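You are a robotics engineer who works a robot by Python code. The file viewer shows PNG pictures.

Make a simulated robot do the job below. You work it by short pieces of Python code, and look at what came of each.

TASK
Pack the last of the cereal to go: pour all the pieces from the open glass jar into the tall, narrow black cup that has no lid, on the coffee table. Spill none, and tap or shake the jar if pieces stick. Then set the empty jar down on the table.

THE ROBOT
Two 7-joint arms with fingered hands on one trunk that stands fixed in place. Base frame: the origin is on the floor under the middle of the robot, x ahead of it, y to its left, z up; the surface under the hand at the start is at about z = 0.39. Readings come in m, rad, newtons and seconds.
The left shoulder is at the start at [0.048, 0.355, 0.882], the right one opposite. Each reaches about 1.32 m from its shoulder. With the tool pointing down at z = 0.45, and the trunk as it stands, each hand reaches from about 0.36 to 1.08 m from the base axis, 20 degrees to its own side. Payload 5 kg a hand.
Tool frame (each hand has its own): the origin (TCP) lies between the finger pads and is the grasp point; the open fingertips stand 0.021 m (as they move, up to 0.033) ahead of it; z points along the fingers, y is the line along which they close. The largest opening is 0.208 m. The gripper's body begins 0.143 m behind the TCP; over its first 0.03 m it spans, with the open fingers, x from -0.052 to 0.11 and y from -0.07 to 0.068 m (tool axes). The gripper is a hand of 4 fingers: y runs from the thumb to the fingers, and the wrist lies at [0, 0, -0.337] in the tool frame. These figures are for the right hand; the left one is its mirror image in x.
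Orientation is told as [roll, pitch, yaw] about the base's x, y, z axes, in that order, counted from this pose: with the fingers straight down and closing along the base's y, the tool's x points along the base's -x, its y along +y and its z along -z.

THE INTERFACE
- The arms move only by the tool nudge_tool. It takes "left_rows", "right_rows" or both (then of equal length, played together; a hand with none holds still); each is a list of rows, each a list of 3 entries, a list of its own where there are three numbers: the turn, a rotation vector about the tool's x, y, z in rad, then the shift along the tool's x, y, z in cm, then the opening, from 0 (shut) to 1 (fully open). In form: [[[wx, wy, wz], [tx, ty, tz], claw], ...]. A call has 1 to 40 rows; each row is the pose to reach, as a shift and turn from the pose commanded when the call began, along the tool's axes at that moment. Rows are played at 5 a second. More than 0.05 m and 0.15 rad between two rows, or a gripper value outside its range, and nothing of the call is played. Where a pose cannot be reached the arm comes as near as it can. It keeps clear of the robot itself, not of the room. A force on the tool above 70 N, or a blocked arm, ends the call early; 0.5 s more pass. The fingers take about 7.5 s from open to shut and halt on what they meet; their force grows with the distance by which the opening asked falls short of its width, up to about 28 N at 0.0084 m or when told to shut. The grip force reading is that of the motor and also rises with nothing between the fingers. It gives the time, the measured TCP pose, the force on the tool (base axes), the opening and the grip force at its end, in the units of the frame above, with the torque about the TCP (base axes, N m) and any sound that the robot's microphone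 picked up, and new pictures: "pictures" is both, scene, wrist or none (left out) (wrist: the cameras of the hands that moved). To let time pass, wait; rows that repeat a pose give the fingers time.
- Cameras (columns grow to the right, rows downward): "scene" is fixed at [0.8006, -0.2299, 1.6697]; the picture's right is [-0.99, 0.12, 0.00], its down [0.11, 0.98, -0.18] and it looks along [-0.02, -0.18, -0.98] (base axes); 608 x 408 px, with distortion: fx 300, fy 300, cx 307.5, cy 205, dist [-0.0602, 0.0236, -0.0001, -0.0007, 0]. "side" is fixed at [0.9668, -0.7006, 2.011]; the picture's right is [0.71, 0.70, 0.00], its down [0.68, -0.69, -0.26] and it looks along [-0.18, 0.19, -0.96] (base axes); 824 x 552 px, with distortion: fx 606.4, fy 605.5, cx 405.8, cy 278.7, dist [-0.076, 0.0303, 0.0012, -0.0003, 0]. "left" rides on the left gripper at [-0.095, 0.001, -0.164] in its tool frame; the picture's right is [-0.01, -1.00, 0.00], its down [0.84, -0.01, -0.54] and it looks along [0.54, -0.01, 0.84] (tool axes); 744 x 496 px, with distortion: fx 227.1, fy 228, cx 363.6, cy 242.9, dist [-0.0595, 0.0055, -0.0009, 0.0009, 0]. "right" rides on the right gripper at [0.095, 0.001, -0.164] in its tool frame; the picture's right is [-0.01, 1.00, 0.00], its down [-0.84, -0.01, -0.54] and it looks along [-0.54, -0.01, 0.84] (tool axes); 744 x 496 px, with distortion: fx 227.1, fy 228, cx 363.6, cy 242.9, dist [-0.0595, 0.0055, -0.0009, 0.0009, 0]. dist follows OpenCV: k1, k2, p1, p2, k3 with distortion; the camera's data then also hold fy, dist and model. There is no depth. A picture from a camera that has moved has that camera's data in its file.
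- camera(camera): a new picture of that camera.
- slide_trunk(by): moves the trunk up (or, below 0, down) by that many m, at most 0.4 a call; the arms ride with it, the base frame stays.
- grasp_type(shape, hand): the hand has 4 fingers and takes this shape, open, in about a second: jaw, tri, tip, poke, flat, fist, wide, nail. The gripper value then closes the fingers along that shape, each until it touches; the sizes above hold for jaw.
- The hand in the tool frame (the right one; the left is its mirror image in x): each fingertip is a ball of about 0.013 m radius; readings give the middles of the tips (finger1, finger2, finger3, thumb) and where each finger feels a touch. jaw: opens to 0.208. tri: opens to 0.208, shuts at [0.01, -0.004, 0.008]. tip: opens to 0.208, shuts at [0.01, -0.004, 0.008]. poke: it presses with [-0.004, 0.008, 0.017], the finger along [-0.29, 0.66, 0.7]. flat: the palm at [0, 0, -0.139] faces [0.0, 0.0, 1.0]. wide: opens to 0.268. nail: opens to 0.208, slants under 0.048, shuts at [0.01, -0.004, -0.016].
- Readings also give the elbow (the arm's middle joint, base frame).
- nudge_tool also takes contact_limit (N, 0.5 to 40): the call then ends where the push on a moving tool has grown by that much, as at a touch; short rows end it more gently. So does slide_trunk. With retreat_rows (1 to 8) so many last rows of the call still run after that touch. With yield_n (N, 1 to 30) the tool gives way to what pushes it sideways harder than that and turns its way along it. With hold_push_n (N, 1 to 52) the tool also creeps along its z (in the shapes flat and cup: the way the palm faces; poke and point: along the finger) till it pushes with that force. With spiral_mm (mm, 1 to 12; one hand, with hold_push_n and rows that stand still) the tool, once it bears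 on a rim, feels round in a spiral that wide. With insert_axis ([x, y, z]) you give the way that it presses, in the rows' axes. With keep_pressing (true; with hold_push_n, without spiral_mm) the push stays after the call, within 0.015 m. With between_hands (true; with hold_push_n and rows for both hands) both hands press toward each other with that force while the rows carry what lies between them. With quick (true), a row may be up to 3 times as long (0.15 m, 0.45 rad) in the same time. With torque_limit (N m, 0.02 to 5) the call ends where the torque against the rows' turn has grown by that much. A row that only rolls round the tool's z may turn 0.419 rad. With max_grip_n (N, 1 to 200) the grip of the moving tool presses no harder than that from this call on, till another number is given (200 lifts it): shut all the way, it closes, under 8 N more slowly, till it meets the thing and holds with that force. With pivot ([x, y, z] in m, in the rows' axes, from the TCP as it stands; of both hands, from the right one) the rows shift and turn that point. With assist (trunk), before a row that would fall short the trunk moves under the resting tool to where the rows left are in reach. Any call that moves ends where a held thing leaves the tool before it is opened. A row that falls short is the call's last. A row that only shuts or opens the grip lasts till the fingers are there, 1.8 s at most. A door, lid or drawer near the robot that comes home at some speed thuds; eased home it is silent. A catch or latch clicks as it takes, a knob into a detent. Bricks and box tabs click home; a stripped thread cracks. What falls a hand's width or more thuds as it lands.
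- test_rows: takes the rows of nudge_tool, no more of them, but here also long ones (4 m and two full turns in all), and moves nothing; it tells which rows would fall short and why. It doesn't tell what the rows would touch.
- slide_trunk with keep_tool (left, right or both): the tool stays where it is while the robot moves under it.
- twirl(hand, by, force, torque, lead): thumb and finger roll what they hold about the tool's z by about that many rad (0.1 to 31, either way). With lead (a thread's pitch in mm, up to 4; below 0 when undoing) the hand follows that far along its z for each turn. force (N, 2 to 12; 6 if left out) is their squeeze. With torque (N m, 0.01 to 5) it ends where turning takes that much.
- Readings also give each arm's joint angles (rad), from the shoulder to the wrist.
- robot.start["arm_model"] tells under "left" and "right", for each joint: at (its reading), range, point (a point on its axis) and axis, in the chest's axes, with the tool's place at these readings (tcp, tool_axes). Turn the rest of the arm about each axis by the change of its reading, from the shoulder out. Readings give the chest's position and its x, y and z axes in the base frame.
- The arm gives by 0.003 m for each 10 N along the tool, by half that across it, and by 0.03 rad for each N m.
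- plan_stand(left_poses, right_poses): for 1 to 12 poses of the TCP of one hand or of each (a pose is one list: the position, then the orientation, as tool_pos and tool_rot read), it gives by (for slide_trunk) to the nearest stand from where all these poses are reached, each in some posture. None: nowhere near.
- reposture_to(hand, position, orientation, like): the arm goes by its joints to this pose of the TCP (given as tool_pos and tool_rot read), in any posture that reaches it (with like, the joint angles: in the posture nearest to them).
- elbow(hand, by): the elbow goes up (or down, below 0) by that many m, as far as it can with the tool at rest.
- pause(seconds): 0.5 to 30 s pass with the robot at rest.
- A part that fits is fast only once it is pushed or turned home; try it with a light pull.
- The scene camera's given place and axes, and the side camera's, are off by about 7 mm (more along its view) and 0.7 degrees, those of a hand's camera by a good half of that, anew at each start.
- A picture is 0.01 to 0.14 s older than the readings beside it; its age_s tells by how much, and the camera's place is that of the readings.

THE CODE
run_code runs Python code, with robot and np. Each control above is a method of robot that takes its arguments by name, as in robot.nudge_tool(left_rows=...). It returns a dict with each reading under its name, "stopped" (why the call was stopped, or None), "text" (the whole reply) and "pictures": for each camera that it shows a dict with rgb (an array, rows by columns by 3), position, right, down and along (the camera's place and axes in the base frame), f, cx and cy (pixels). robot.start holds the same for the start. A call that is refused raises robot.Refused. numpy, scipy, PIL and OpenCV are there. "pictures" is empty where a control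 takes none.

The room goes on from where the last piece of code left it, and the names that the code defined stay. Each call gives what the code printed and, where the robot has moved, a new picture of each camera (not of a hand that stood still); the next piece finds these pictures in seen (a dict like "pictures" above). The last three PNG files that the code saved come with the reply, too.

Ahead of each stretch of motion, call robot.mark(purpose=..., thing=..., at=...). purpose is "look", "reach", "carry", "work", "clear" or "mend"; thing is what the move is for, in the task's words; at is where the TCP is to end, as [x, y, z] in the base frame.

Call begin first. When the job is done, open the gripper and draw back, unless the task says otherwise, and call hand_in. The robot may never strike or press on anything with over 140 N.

Request:
begin()

```text
The code runs in /workdir/runs/start0.
time: 0.0
left_tool_pos: [0.675, 0.0014, 0.9283]
left_tool_rot: [-0.001, 0.001, -0.492]
left_ft_force: [0.6, 1.0, 1.2]
left_moment: [0.0, 0.0, 0.01]
left_width: 0.2078
left_grasp_force: 0.0
left_shape: jaw
left_fingertips: [[-0.0294, 0.1168, 0.0078], [0.0291, 0.1171, 0.0078], [0.0297, -0.1175, 0.0078], [-0.0284, -0.1168, 0.0077]]
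left_joint angles: [2.009, 0.152, -1.232, 1.337, 1.822, -2.011, 2.374]
left_elbow: [0.5276, 0.3988, 1.0587]
right_tool_pos: [0.6402, -0.7296, 0.9533]
right_tool_rot: [0.0, 0.001, -0.495]
right_ft_force: [0.1, -0.6, -0.2]
right_moment: [0.02, -0.01, 0.01]
right_width: 0.2077
right_grasp_force: 0.1
right_shape: jaw
right_fingertips: [[0.0281, 0.1154, 0.009], [-0.0289, 0.1164, 0.0084], [-0.0293, -0.1154, 0.0088], [0.029, -0.1166, 0.0083]]
right_joint angles: [-0.11, 2.525, 0.0, 1.353, -0.599, 1.529, 1.939]
right_elbow: [0.1746, -0.6487, 1.2759]
trunk travel left (down, up): [-0.262, 0.359]
chest position: [0.028, 0.0006, 0.8844]
chest axes: [[0.9939, 0.0, -0.1105], [0.0, 1.0, 0.0], [0.1105, 0.0, 0.9939]]
at 0 s; pictures: scene, right, left, side
```

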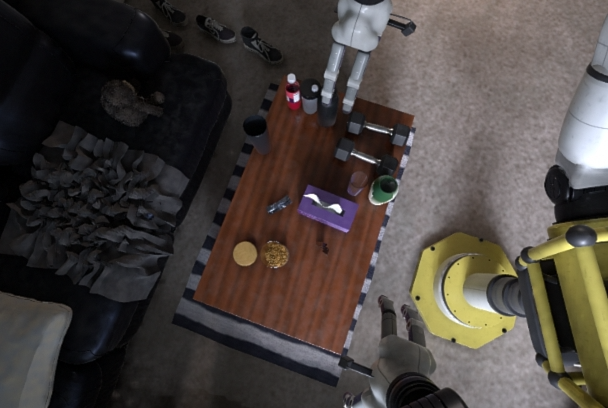

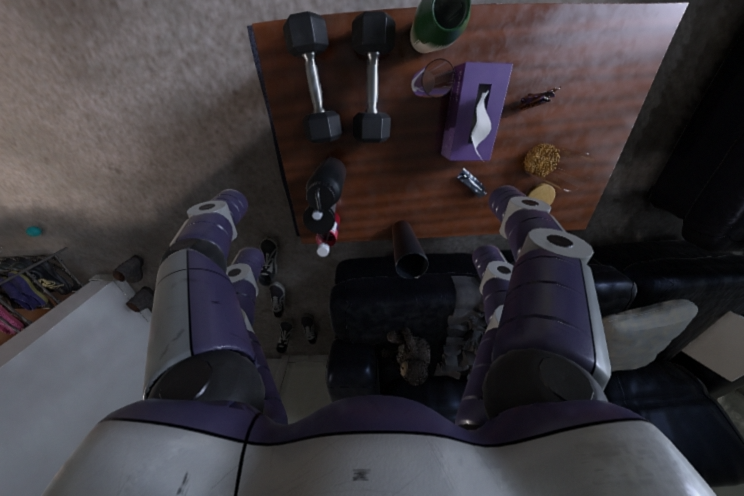

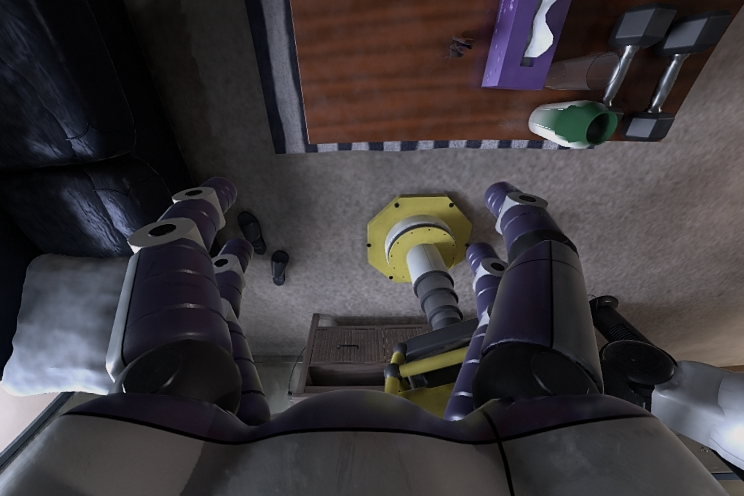

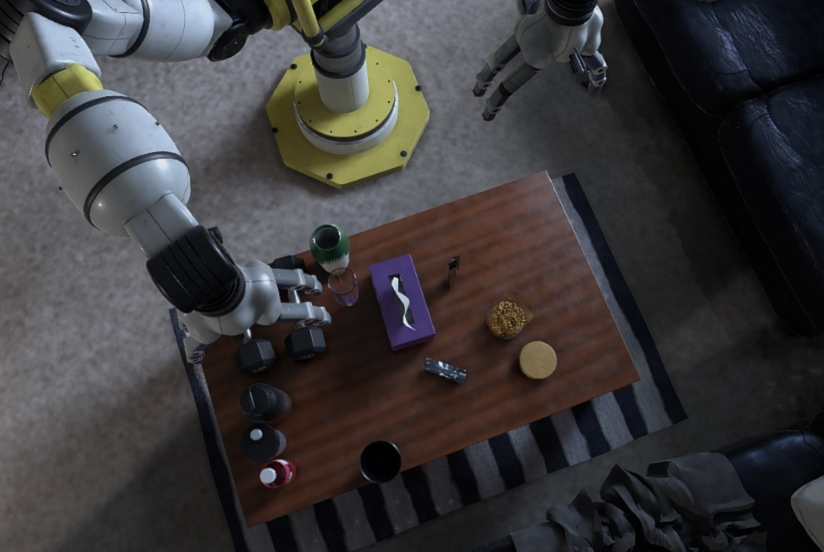

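```python
import cv2, json
from PIL import Image
S=robot.start
print(S.keys())
for k,p in S['pictures'].items():
    print(k,{a:(b if a!='rgb' else b.shape) for a,b in p.items()})
print(S['arm_model'])
def crop(p,x0,y0,x1,y1,s,name,gam=1.0):
    im=p['rgb'] if isinstance(p,dict) else p
    c=np.asarray(im)[y0:y1,x0:x1].astype(np.float32)
    c=255*(c/255)**gam
    c=cv2.resize(c,None,fx=s,fy=s,interpolation=cv2.INTER_CUBIC).clip(0,255).astype(np.uint8)
    Image.fromarray(c).save(name)
P=S['pictures']
crop(P['side'],440,260,600,410,6,'a.png',0.7)
crop(P['scene'],215,215,315,290,10,'b.png',0.7)
crop(P['right'],490,110,620,230,8,'c.png',0.7)
```

```text
dict_keys(['stopped', 'text', 'time', 'left_tool_pos', 'left_tool_rot', 'left_ft_force', 'left_moment', 'left_width', 'left_grasp_force', 'left_shape', 'left_fingertips', 'left_joint angles', 'left_elbow', 'right_tool_pos', 'right_tool_rot', 'right_ft_force', 'right_moment', 'right_width', 'right_grasp_force', 'right_shape', 'right_fingertips', 'right_joint angles', 'right_elbow', 'trunk travel left (down, up)', 'chest position', 'chest axes', 'pictures', 'arm_model'])
scene {'position': array([ 0.8006, -0.2299,  1.6697]), 'right': array([-0.9934,  0.1151,  0.    ]), 'down': array([ 0.1132,  0.9771, -0.1803]), 'along': array([-0.0208, -0.1791, -0.9836]), 'f': 300.0, 'cx': 307.5, 'cy': 205.0, 'fy': 300.0, 'dist': array([-0.0602,  0.0236, -0.0001, -0.0007,  0.    ]), 'model': 'radial', 'age_s': 0.065, 'rgb': (408, 608, 3)}
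right {'position': array([ 0.558 , -0.6821,  1.1179]), 'right': array([4.876e-01, 8.731e-01, 1.000e-04]), 'down': array([ 0.7359, -0.4111,  0.5381]), 'along': array([ 0.4698, -0.2623, -0.8429]), 'f': 227.1, 'cx': 363.6, 'cy': 242.9, 'fy': 228.0, 'dist': array([-0.0595,  0.0055, -0.0009,  0.0009,  0.    ]), 'model': 'radial', 'age_s': 0.036, 'rgb': (496, 744, 3)}
left {'position': array([ 0.7606, -0.0419,  1.0927]), 'right': array([-0.4598, -0.888 , -0.0017]), 'down': array([-0.7488,  0.3866,  0.5384]), 'along': array([-0.4774,  0.2488, -0.8427]), 'f': 227.1, 'cx': 363.6, 'cy': 242.9, 'fy': 228.0, 'dist': array([-0.0595,  0.0055, -0.0009,  0.0009,  0.    ]), 'model': 'radial', 'age_s': 0.038, 'rgb': (496, 744, 3)}
side {'position': array([ 0.9668, -0.7006,  2.011 ]), 'right': array([0.7135, 0.7007, 0.    ]), 'down': array([ 0.6762, -0.6885, -0.2623]), 'along': array([-0.1838,  0.1872, -0.965 ]), 'f': 606.4, 'cx': 405.8, 'cy': 278.7, 'fy': 605.5, 'dist': array([-0.076 ,  0.0303,  0.0012, -0.0003,  0.    ]), 'model': 'radial', 'age_s': 0.053, 'rgb': (552, 824, 3)}
{'left': {'at': [2.00818, 0.15254, -1.2315, 1.33605, 1.82195, -2.0101, 2.37382], 'range': [[-1.15192, 2.96706], [-0.40143, 2.56563], [-2.56563, 2.56563], [0.03491, 2.51327], [-2.86234, 2.86234], [-2.00713, 2.00713], [-3.00197, 3.00197]], 'point': [[0.02, 0.2686, 0.0], [0.02, 0.3553, 0.0], [0.1569, 0.3785, 0.064], [0.4759, 0.3981, 0.2268], [0.538, 0.2805, 0.3065], [0.6011, 0.0018, 0.4504], [0.6072, 0.0018, 0.3957]], 'axis': [[0.0, -1.0, 0.0], [-0.4236, 0.0, 0.9058], [-0.8953, -0.1519, -0.4187], [0.4453, -0.329, -0.8328], [-0.1973, 0.8711, -0.4496], [-0.9567, -0.2713, -0.1058], [-0.1099, 0.0, 0.9939]], 'slides': [False, False, False, False, False, False, False], 'tcp': [0.6382, 0.0018, 0.1152], 'tool_axes': [[-0.8756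, 0.4733, -0.0968], [0.4704, 0.8809, 0.0521], [0.1099, 0.0, -0.9939]]}, 'right': {'at': [-0.11065, 2.52584, -0.00035, 1.35246, -0.59917, 1.52838, 1.93924], 'range': [[-1.15192, 2.96706], [-0.40143, 2.56563], [-2.56563, 2.56563], [0.03491, 2.51327], [-2.86234, 2.86234], [-2.00713, 2.00713], [-3.00197, 3.00197]], 'point': [[0.02, -0.2686, 0.0], [0.02, -0.3553, 0.0], [0.0338, -0.4437, 0.124], [0.1029, -0.6497, 0.4093], [0.2472, -0.6895, 0.4498], [0.5638, -0.7296, 0.4715], [0.5699, -0.7296, 0.4168]], 'axis': [[0.0, -1.0, 0.0], [-0.9939, 0.0, 0.1105], [0.0902, -0.5776, 0.8113], [0.0641, 0.8163, 0.5741], [0.9898, -0.1253, 0.0676], [0.1247, 0.9921, 0.0139], [0.1107, 0.0, -0.9939]], 'slides': [False, False, False, False, False, False, False], 'tcp': [0.6011, -0.7296, 0.1364], 'tool_axes': [[-0.8749, 0.4744, -0.0975], [0.4715, 0.8803, 0.0525], [0.1107, 0.0, -0.9939]]}}
at 0 s; pictures: a.png, b.png, c.png
```

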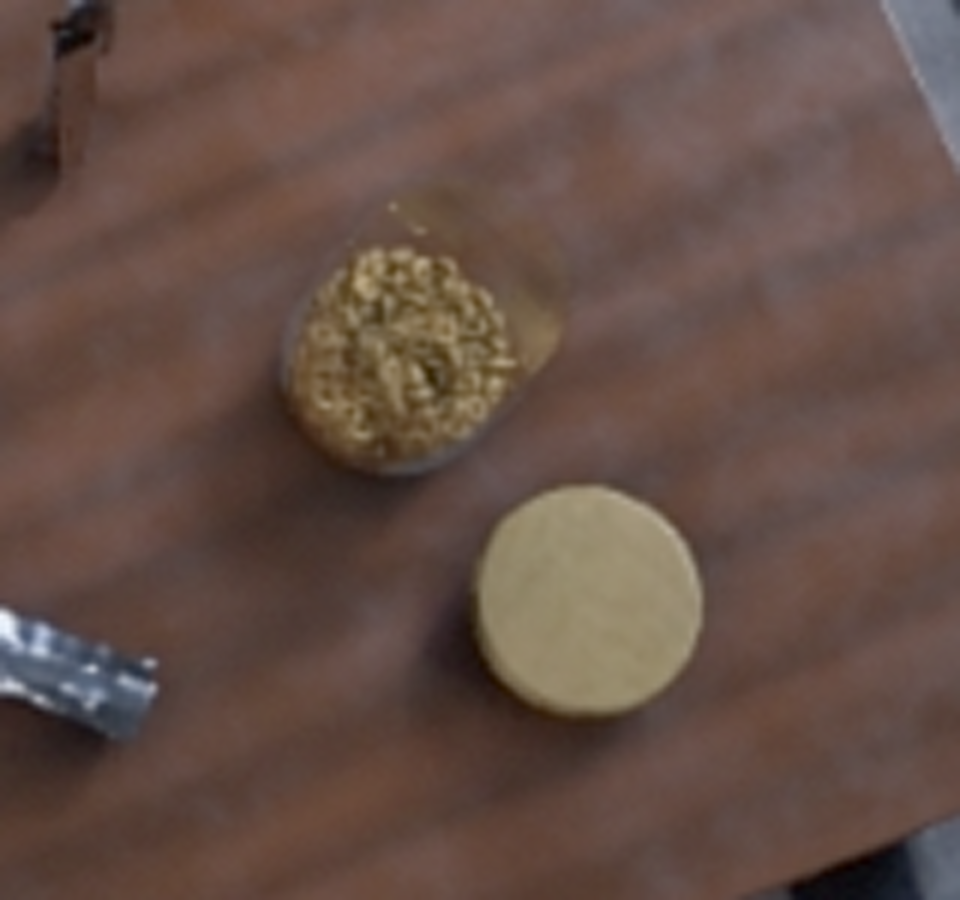

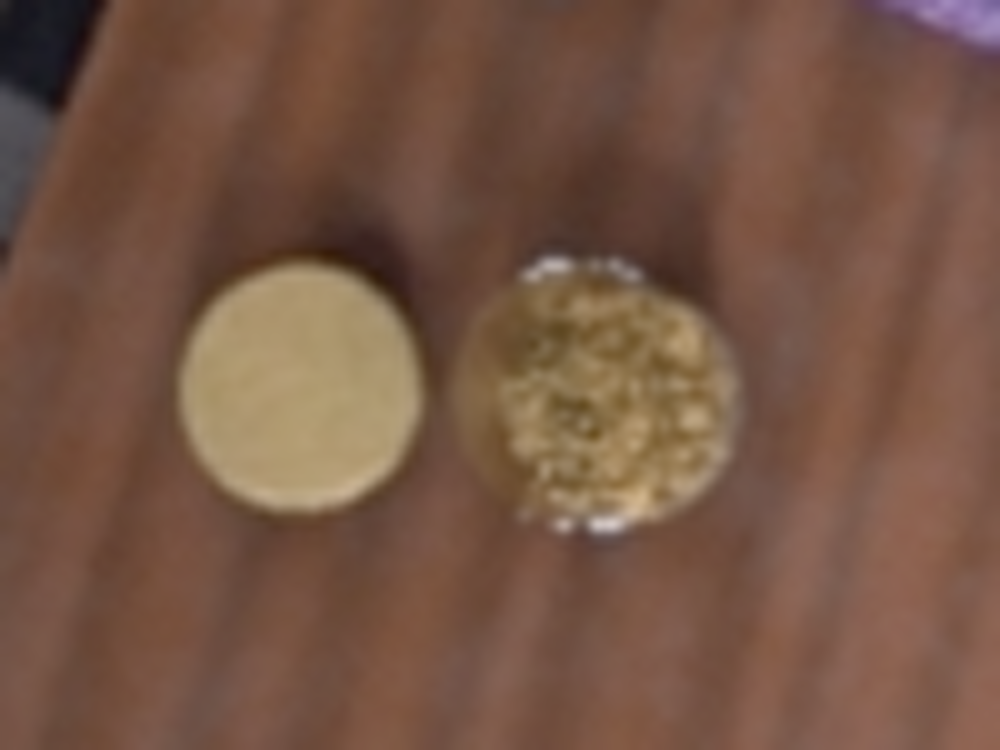

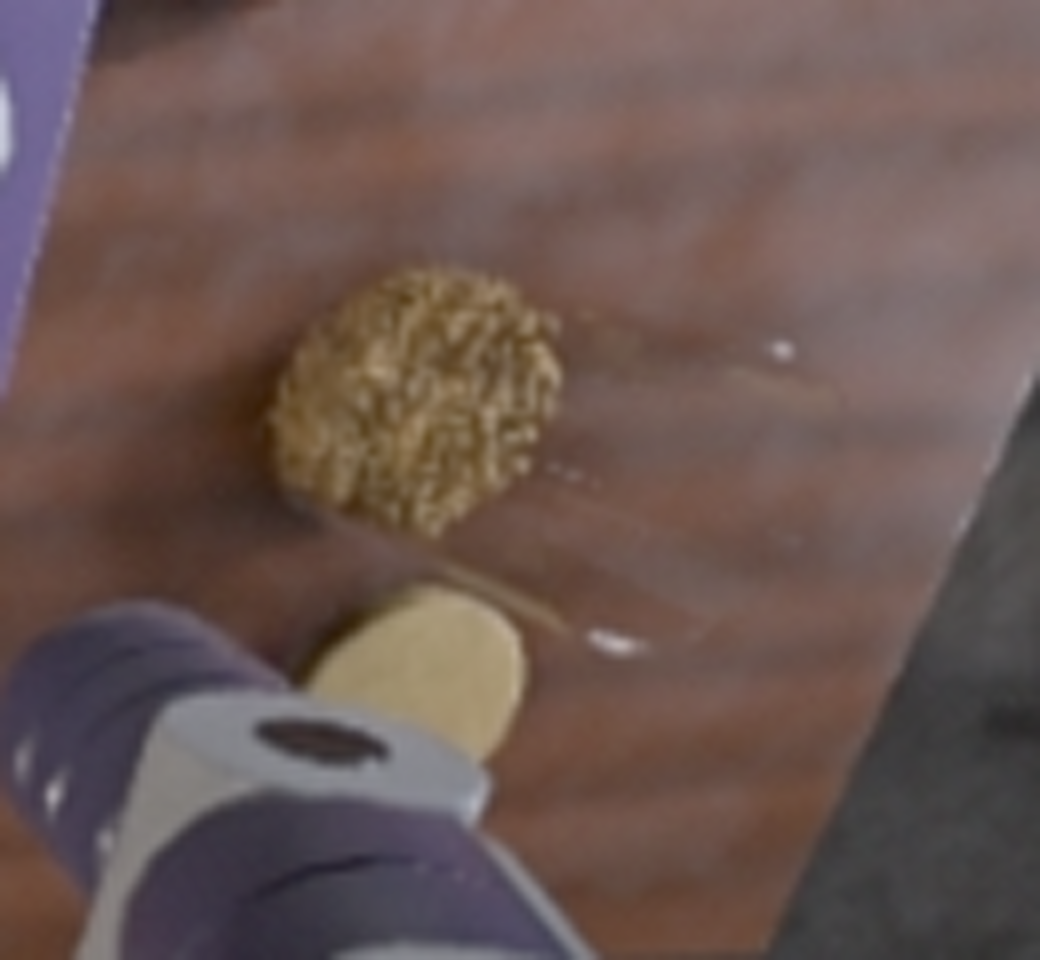

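```python
def avg(cam,n=8):
    ims=[];p=None
    for i in range(n):
        r=robot.camera(camera=cam); p=r['pictures'][cam]; ims.append(p['rgb'].astype(np.float32))
    q=dict(p); q['rgb']=np.mean(ims,0); q['sd']=np.std(ims,0).mean()
    return q
A={c:avg(c) for c in ['scene','side','right','left']}
print({c:A[c]['sd'] for c in A})
crop(A['side'],330,410,430,510,9,'a.png',0.5)
crop(A['scene'],225,100,295,170,13,'b.png',0.5)
crop(A['right'],370,205,450,295,10,'c.png',0.5)
```

```text
{'scene': np.float32(0.70580995), 'side': np.float32(0.6901839), 'right': np.float32(1.9667481), 'left': np.float32(3.568541)}
at 0 s; pictures: a.png, b.png, c.png
```

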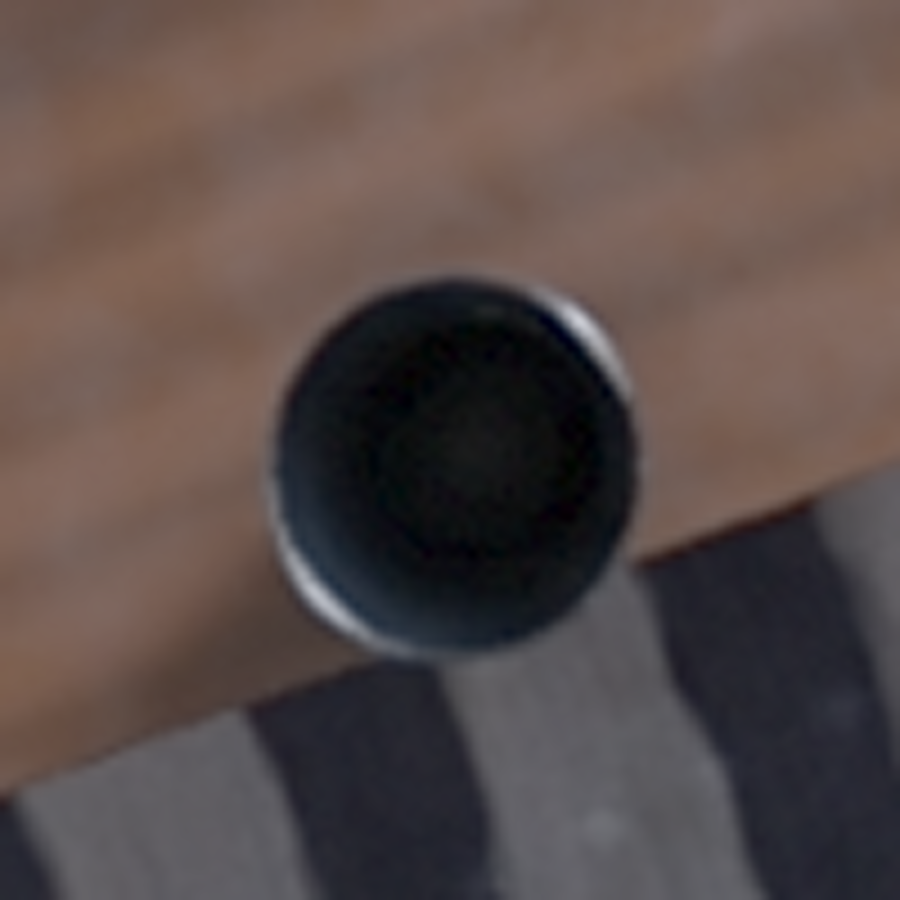

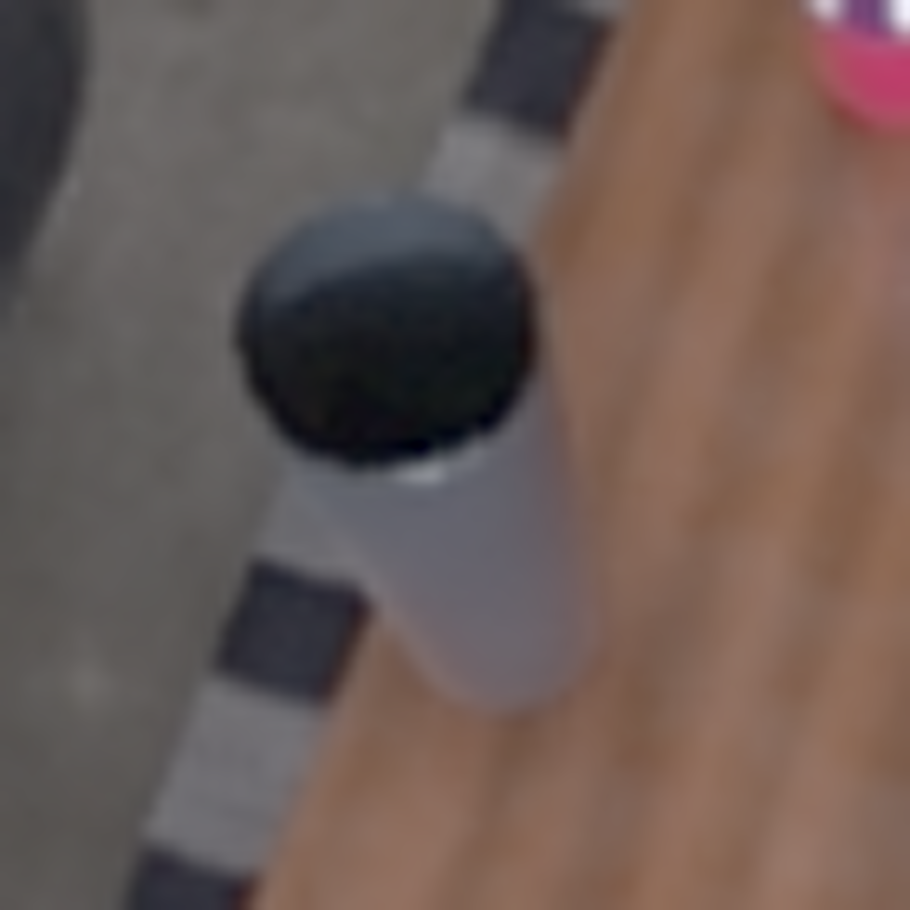

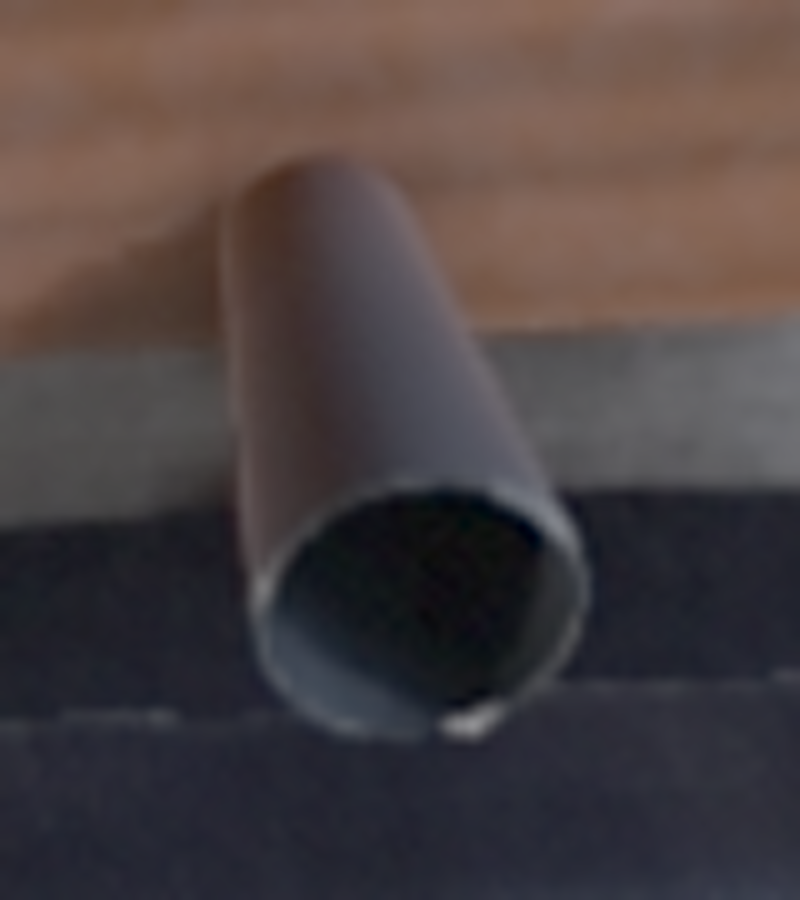

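```python
from scipy.spatial.transform import Rotation as Rot
from scipy.optimize import least_squares
def Kof(p): return np.array([[p['f'],0,p['cx']],[0,p['fy'],p['cy']],[0,0,1.]])
def Rc(p): return np.array([p['right'],p['down'],p['along']]).T
def ray(p,uv):
    n=cv2.undistortPointsIter(np.array([[uv]],float),Kof(p),np.array(p['dist'],float),None,None,(3,100,1e-9))[0,0]
    d=Rc(p)@np.array([n[0],n[1],1]); return np.array(p['position']),d/np.linalg.norm(d)
def proj(p,X):
    X=np.atleast_2d(X); c=(X-p['position'])@Rc(p)
    x=c[:,0]/c[:,2]; y=c[:,1]/c[:,2]; k1,k2,p1,p2,k3=p['dist']; r2=x*x+y*y
    g=1+k1*r2+k2*r2**2+k3*r2**3
    xd=x*g+2*p1*x*y+p2*(r2+2*x*x); yd=y*g+p1*(r2+2*y*y)+2*p2*x*y
    return np.c_[p['f']*xd+p['cx'],p['fy']*yd+p['cy']]
def onz(p,uv,z):
    o,d=ray(p,uv); return o+d*(z-o[2])/d[2]
def tri(obs):
    M=np.zeros((3,3));b=np.zeros(3);rs=[]
    for p,uv in obs:
        o,d=ray(p,uv);Q=np.eye(3)-np.outer(d,d);M+=Q;b+=Q@o;rs.append((o,Q))
    X=np.linalg.solve(M,b)
    return X,[round(float(np.linalg.norm(Q@(X-o))),4) for o,Q in rs]
def un(x0,y0,s,x,y): return (x0+(x+.5)/s-.5,y0+(y+.5)/s-.5)
np.set_printoptions(precision=4,suppress=True,linewidth=160)
print('cup rim',tri([(A['side'],un(330,410,9,454,468)),(A['scene'],un(225,100,13,388,333)),(A['right'],un(370,205,10,422,612))]))
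print('cereal',tri([(A['side'],un(440,260,6,430,372)),(A['scene'],un(215,215,10,572,415)),(A['right'],un(490,110,8,460,440))]))
print('lid',tri([(A['side'],un(440,260,6,591,596)),(A['scene'],un(215,215,10,300,386))]))
for n,o in dict(c1=[('side',(547,171)),('scene',(340,355)),('right',(688,3)),('left',(309,143))],c2=[('side',(640,379)),('scene',(193,298)),('right',(586,229))],c3=[('side',(247,527)),('right',(300,241))],c4=[('scene',(414,116)),('right',(252,25))]).items():
    print(n,tri([(A[c],uv) for c,uv in o]))
def enh(p,x0,y0,x1,y1,s,name,k=3,sig=6):
    im=np.asarray(p['rgb']).astype(np.float32)
    bl=cv2.GaussianBlur(im,(0,0),sig)
    e=(im-bl)*k+128
    crop(e.clip(0,255),x0,y0,x1,y1,s,name)
enh(A['right'],505,125,615,215,9,'a.png',6,3)
enh(A['side'],470,275,560,355,10,'b.png',6,3)
crop(A['side'],160,150,680,550,2.2,'c.png',0.6)
```

```text
cup rim (array([ 0.9519, -0.7577,  0.6241]), [0.0122, 0.0149, 0.0092])
cereal (array([ 0.9503, -0.2743,  0.4405]), [0.0101, 0.0148, 0.0105])
lid (array([ 1.0693, -0.289 ,  0.3574]), [0.001, 0.001])
c1 (array([0.7297, 0.1492, 0.3885]), [0.0115, 0.0202, 0.013, 0.0098])
c2 (array([ 1.2962, -0.1411,  0.4075]), [0.0095, 0.0167, 0.0103])
c3 (array([ 0.8334, -1.1233,  0.3919]), [0.0093, 0.0093])
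c4 (array([ 0.2333, -0.8482,  0.3397]), [0.021, 0.021])
at 0 s; pictures: a.png, b.png, c.png
```

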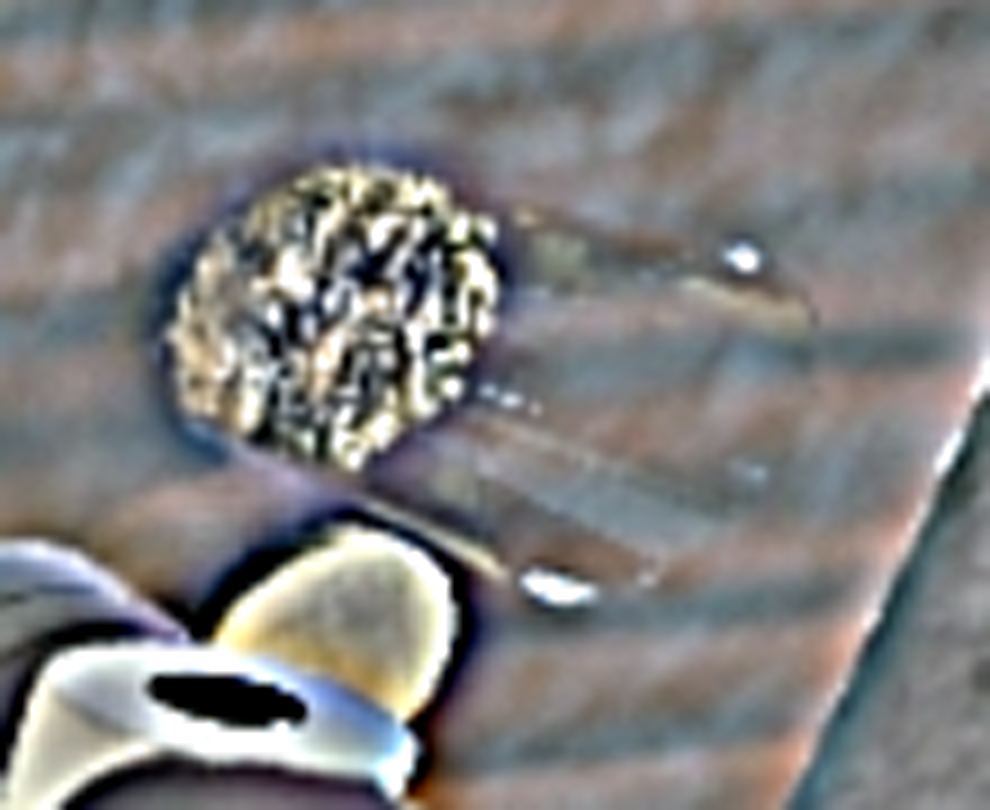

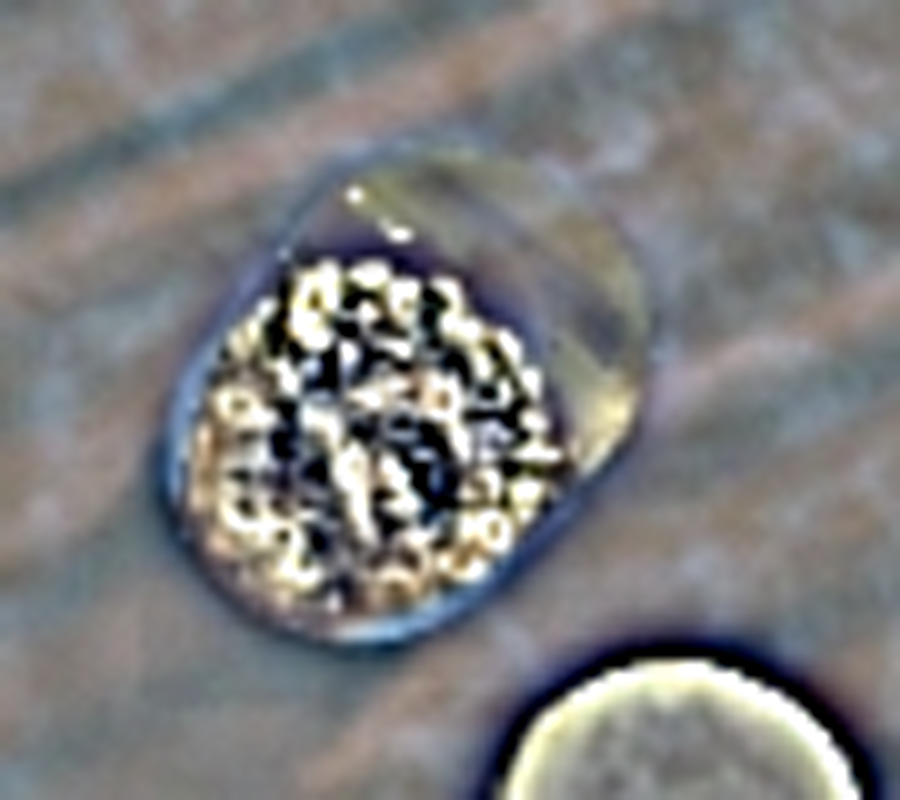

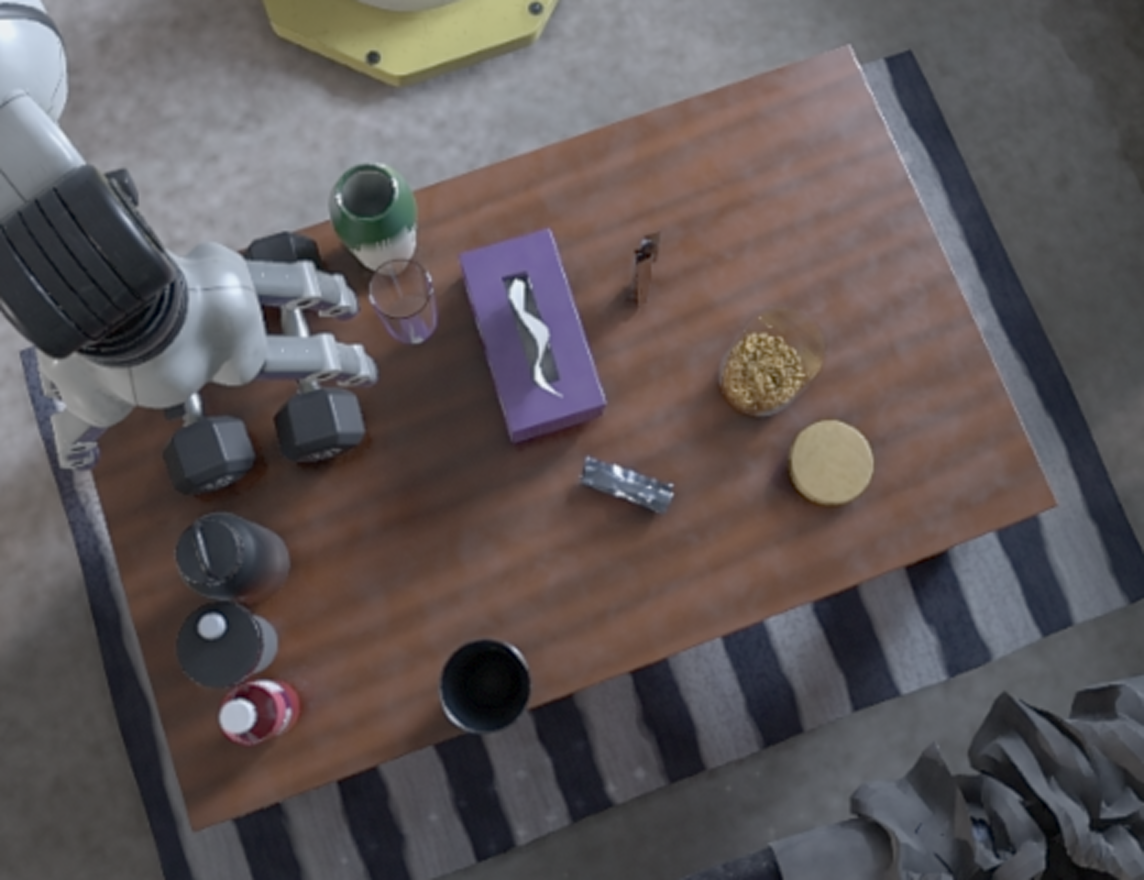

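```python
def tiles(items,name,half=12,s=12,gam=0.55,cols=4):
    ts=[]
    for lab,p,uv in items:
        im=np.pad(np.asarray(p['rgb']).astype(np.float32),((60,60),(60,60),(0,0)))
        u,v=int(round(uv[0])),int(round(uv[1]))
        c=im[v-half+60:v+half+61,u-half+60:u+half+61]
        c=255*(c/255)**gam
        c=cv2.resize(c,None,fx=s,fy=s,interpolation=cv2.INTER_CUBIC).clip(0,255).astype(np.uint8).copy()
        x=int((uv[0]-u+half+.5)*s); y=int((uv[1]-v+half+.5)*s)
        cv2.drawMarker(c,(x,y),(0,255,0),cv2.MARKER_CROSS,10,1)
        cv2.putText(c,f'{lab} {uv[0]:.1f},{uv[1]:.1f}',(3,14),0,0.45,(255,255,0),1)
        ts.append(c)
    while len(ts)%cols: ts.append(np.zeros_like(ts[0]))
    Image.fromarray(np.vstack([np.hstack(ts[i:i+cols]) for i in range(0,len(ts),cols)])).save(name)
LM=dict(c1=[('side',(547,171)),('scene',(340,355)),('right',(688,3)),('left',(309,143))],c2=[('side',(640,379)),('scene',(193,298)),('right',(586,229))],c3=[('side',(247,527)),('right',(300,241))],c4=[('scene',(414,116)),('right',(252,25)),('side',(176,311))])
tiles([(n+c,A[c],uv) for n,o in LM.items() for c,uv in o],'a.png')
LB=dict(b1=[('side',(410,254)),('scene',(348,229)),('right',(513,64)),('left',(486,86))],b2=[('side',(369,265)),('scene',(357,204)),('right',(467,62)),('left',(543,90))],b3=[('side',(391,346)),('scene',(307,185)),('right',(451,160))],b4=[('side',(435,333)),('scene',(297,209)),('right',(490,159))])
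tiles([(n+c,A[c],uv) for n,o in LB.items() for c,uv in o],'b.png')
R0=np.diag([-1.,1,-1])
def Rrpy(r): return Rot.from_euler('xyz',r).as_matrix()@R0
def rpyR(R): return Rot.from_matrix(R@R0.T).as_euler('xyz')
it=[]
for h in ['left','right']:
    T=np.array(S[h+'_fingertips'])@Rrpy(S[h+'_tool_rot']).T+S[h+'_tool_pos']
    for c in ['scene','side']:
        for i,uv in enumerate(proj(A[c],T)): it.append((h[0]+str(i)+c,A[c],uv))
print([(a,c) for a,b,c in it])
tiles([x for x in it if x[2][1]<440 and x[2][1]>-30],'c.png',half=18,s=8)
```

```text
[('l0scene', array([342.3649, 395.9678])), ('l1scene', array([365.9205, 405.7855])), ('l2scene', array([399.445 , 308.5176])), ('l3scene', array([376.8617, 299.9088])), ('l0side', array([600.3205,  85.9711])), ('l1side', array([589.6887,  62.8038])), ('l2side', array([484.8796,  90.273 ])), ('l3side', array([494.7953, 113.976 ])), ('r0scene', array([339.7884, 106.3638])), ('r1scene', array([319.5076,  99.2335])), ('r2scene', array([349.1617,  30.131 ])), ('r3scene', array([368.8872,  36.4052])), ('r0side', array([322.453 , 289.7867])), ('r1side', array([331.2322, 318.9906])), ('r2side', array([205.8858, 356.7954])), ('r3side', array([198.2676, 326.0593]))]
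at 0 s; pictures: a.png, b.png, c.png
```

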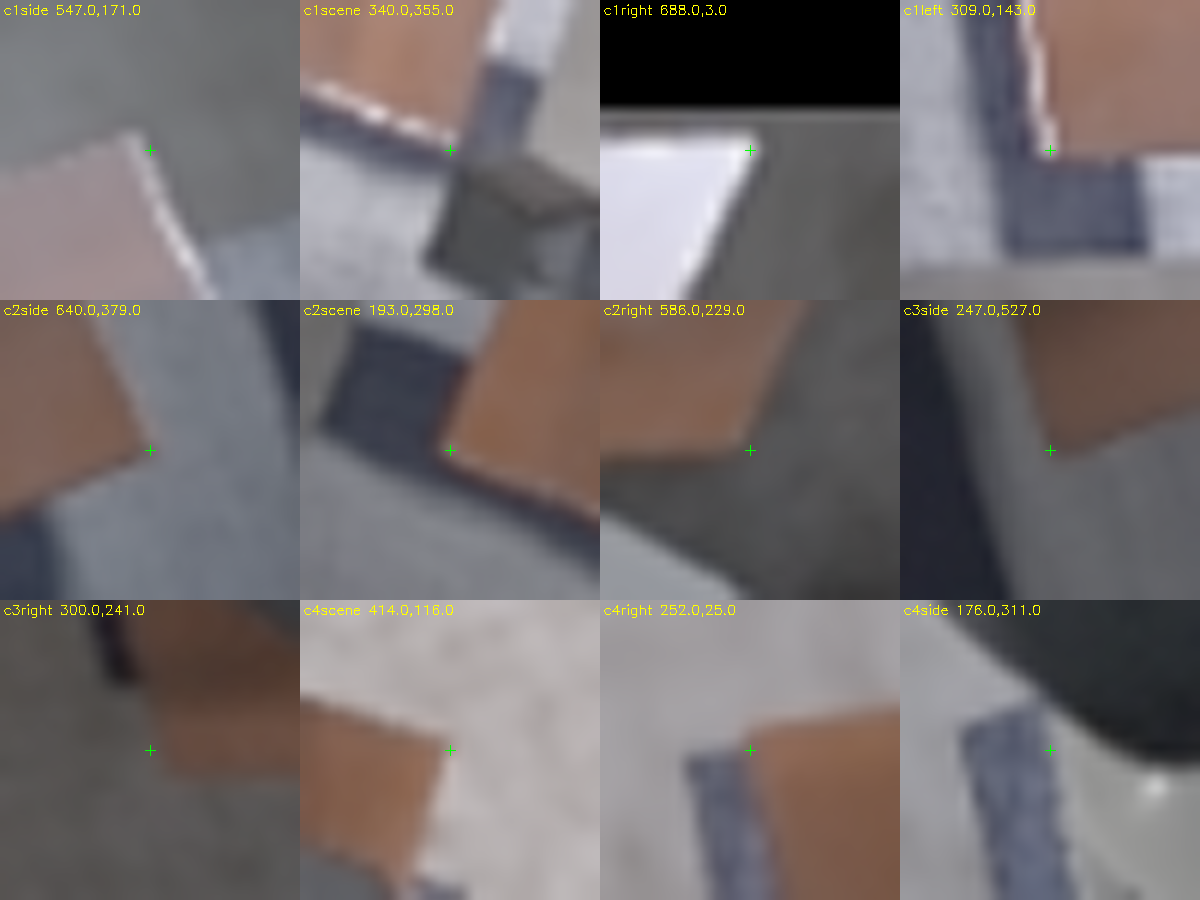

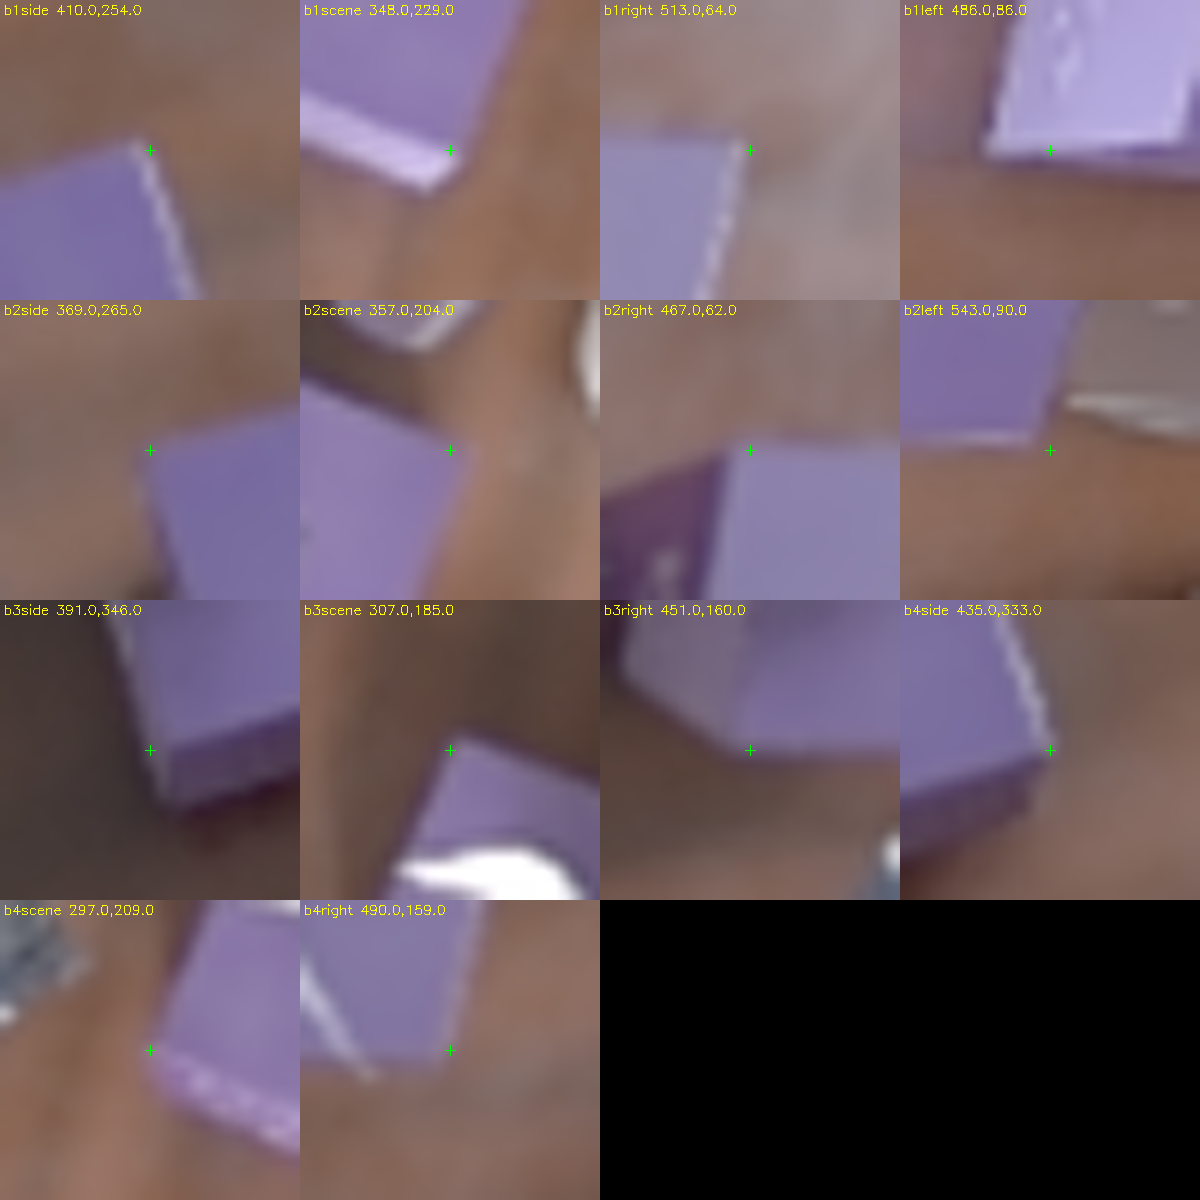

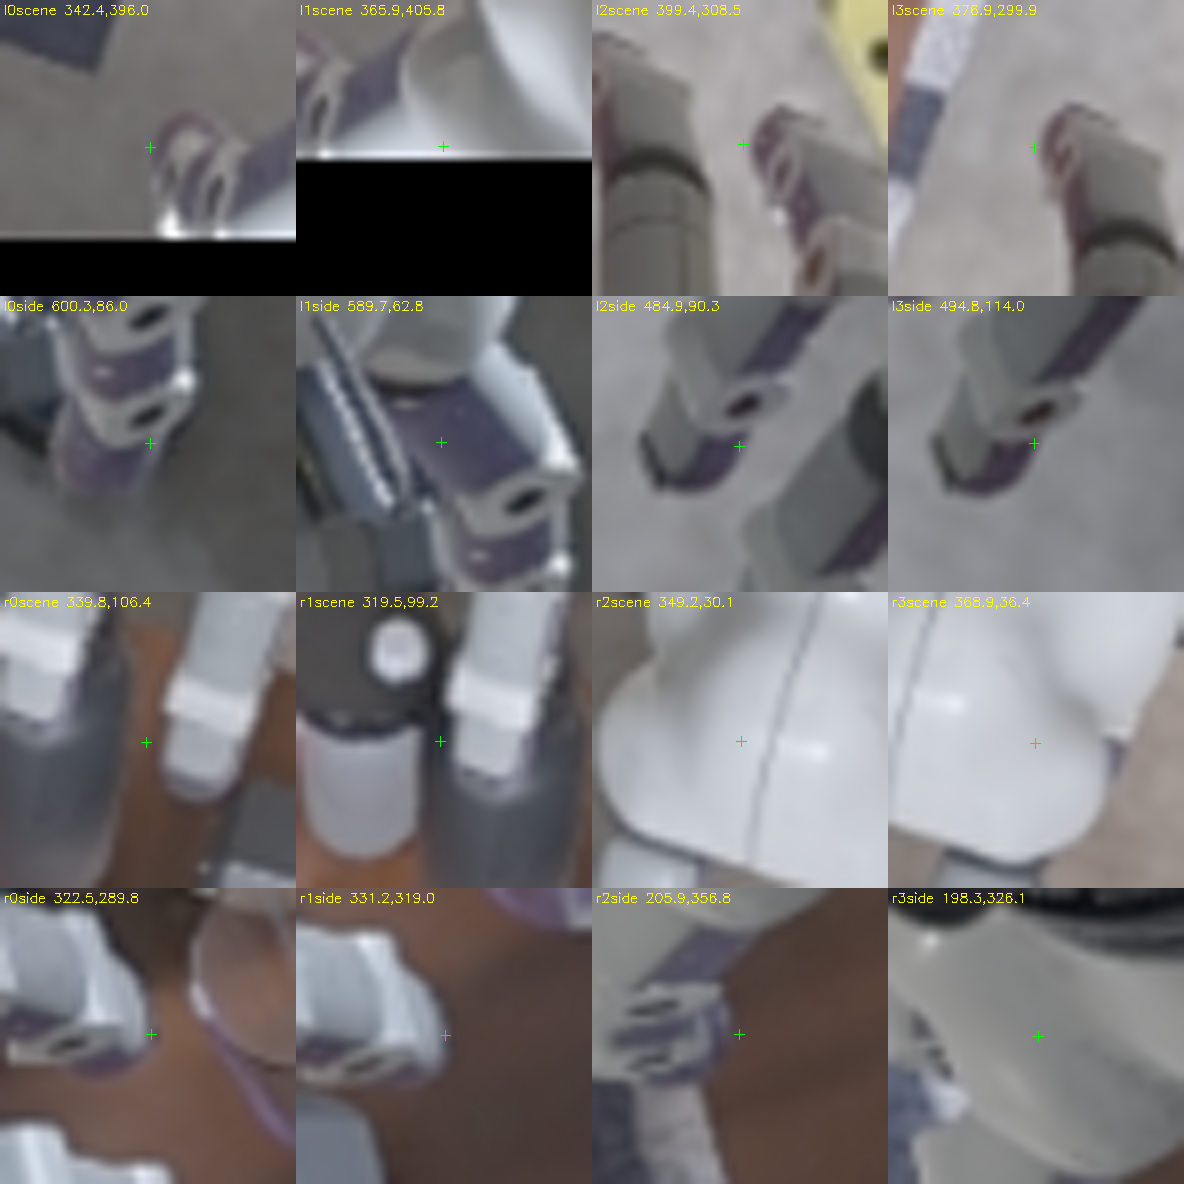

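```python
it=[];TIP={}
for h in ['left','right']:
    T=np.array(S[h+'_fingertips'])@Rrpy(S[h+'_tool_rot']).T+S[h+'_tool_pos'];TIP[h]=T
    for i,uv in enumerate(proj(A[h],T)): it.append((h[0]+str(i),A[h],uv))
def draw(p,curves,box,s,name,gam=0.6):
    x0,y0,x1,y1=box
    c=np.asarray(p['rgb'])[y0:y1,x0:x1].astype(np.float32); c=255*(c/255)**gam
    c=cv2.resize(c,None,fx=s,fy=s,interpolation=cv2.INTER_CUBIC).clip(0,255).astype(np.uint8).copy()
    for X in curves:
        uv=proj(p,X); uv=(uv-[x0,y0]+.5)*s-.5
        for u in uv:
            if np.all(np.abs(u)<1e4): cv2.circle(c,(int(round(u[0])),int(round(u[1]))),1,(0,255,0),-1)
    if name: Image.fromarray(c).save(name)
    return c
def ball(p,X,r=0.013,n=36):
    d=X-p['position'];d/=np.linalg.norm(d);a=np.cross(d,[1,0,0]);a/=np.linalg.norm(a);b=np.cross(d,a)
    t=np.linspace(0,2*np.pi,n)[:,None];return X+r*(np.cos(t)*a+np.sin(t)*b)
for h,nm in [('left','a.png'),('right','b.png')]:
    cs=[ball(A[h],X) for X in TIP[h]]
    Image.fromarray(np.hstack([draw(A[h],cs,(180,165,280,295),6,None),draw(A[h],cs,(450,165,550,295),6,None)])).save(nm)
```

```text
at 0 s; pictures: a.png, b.png
```

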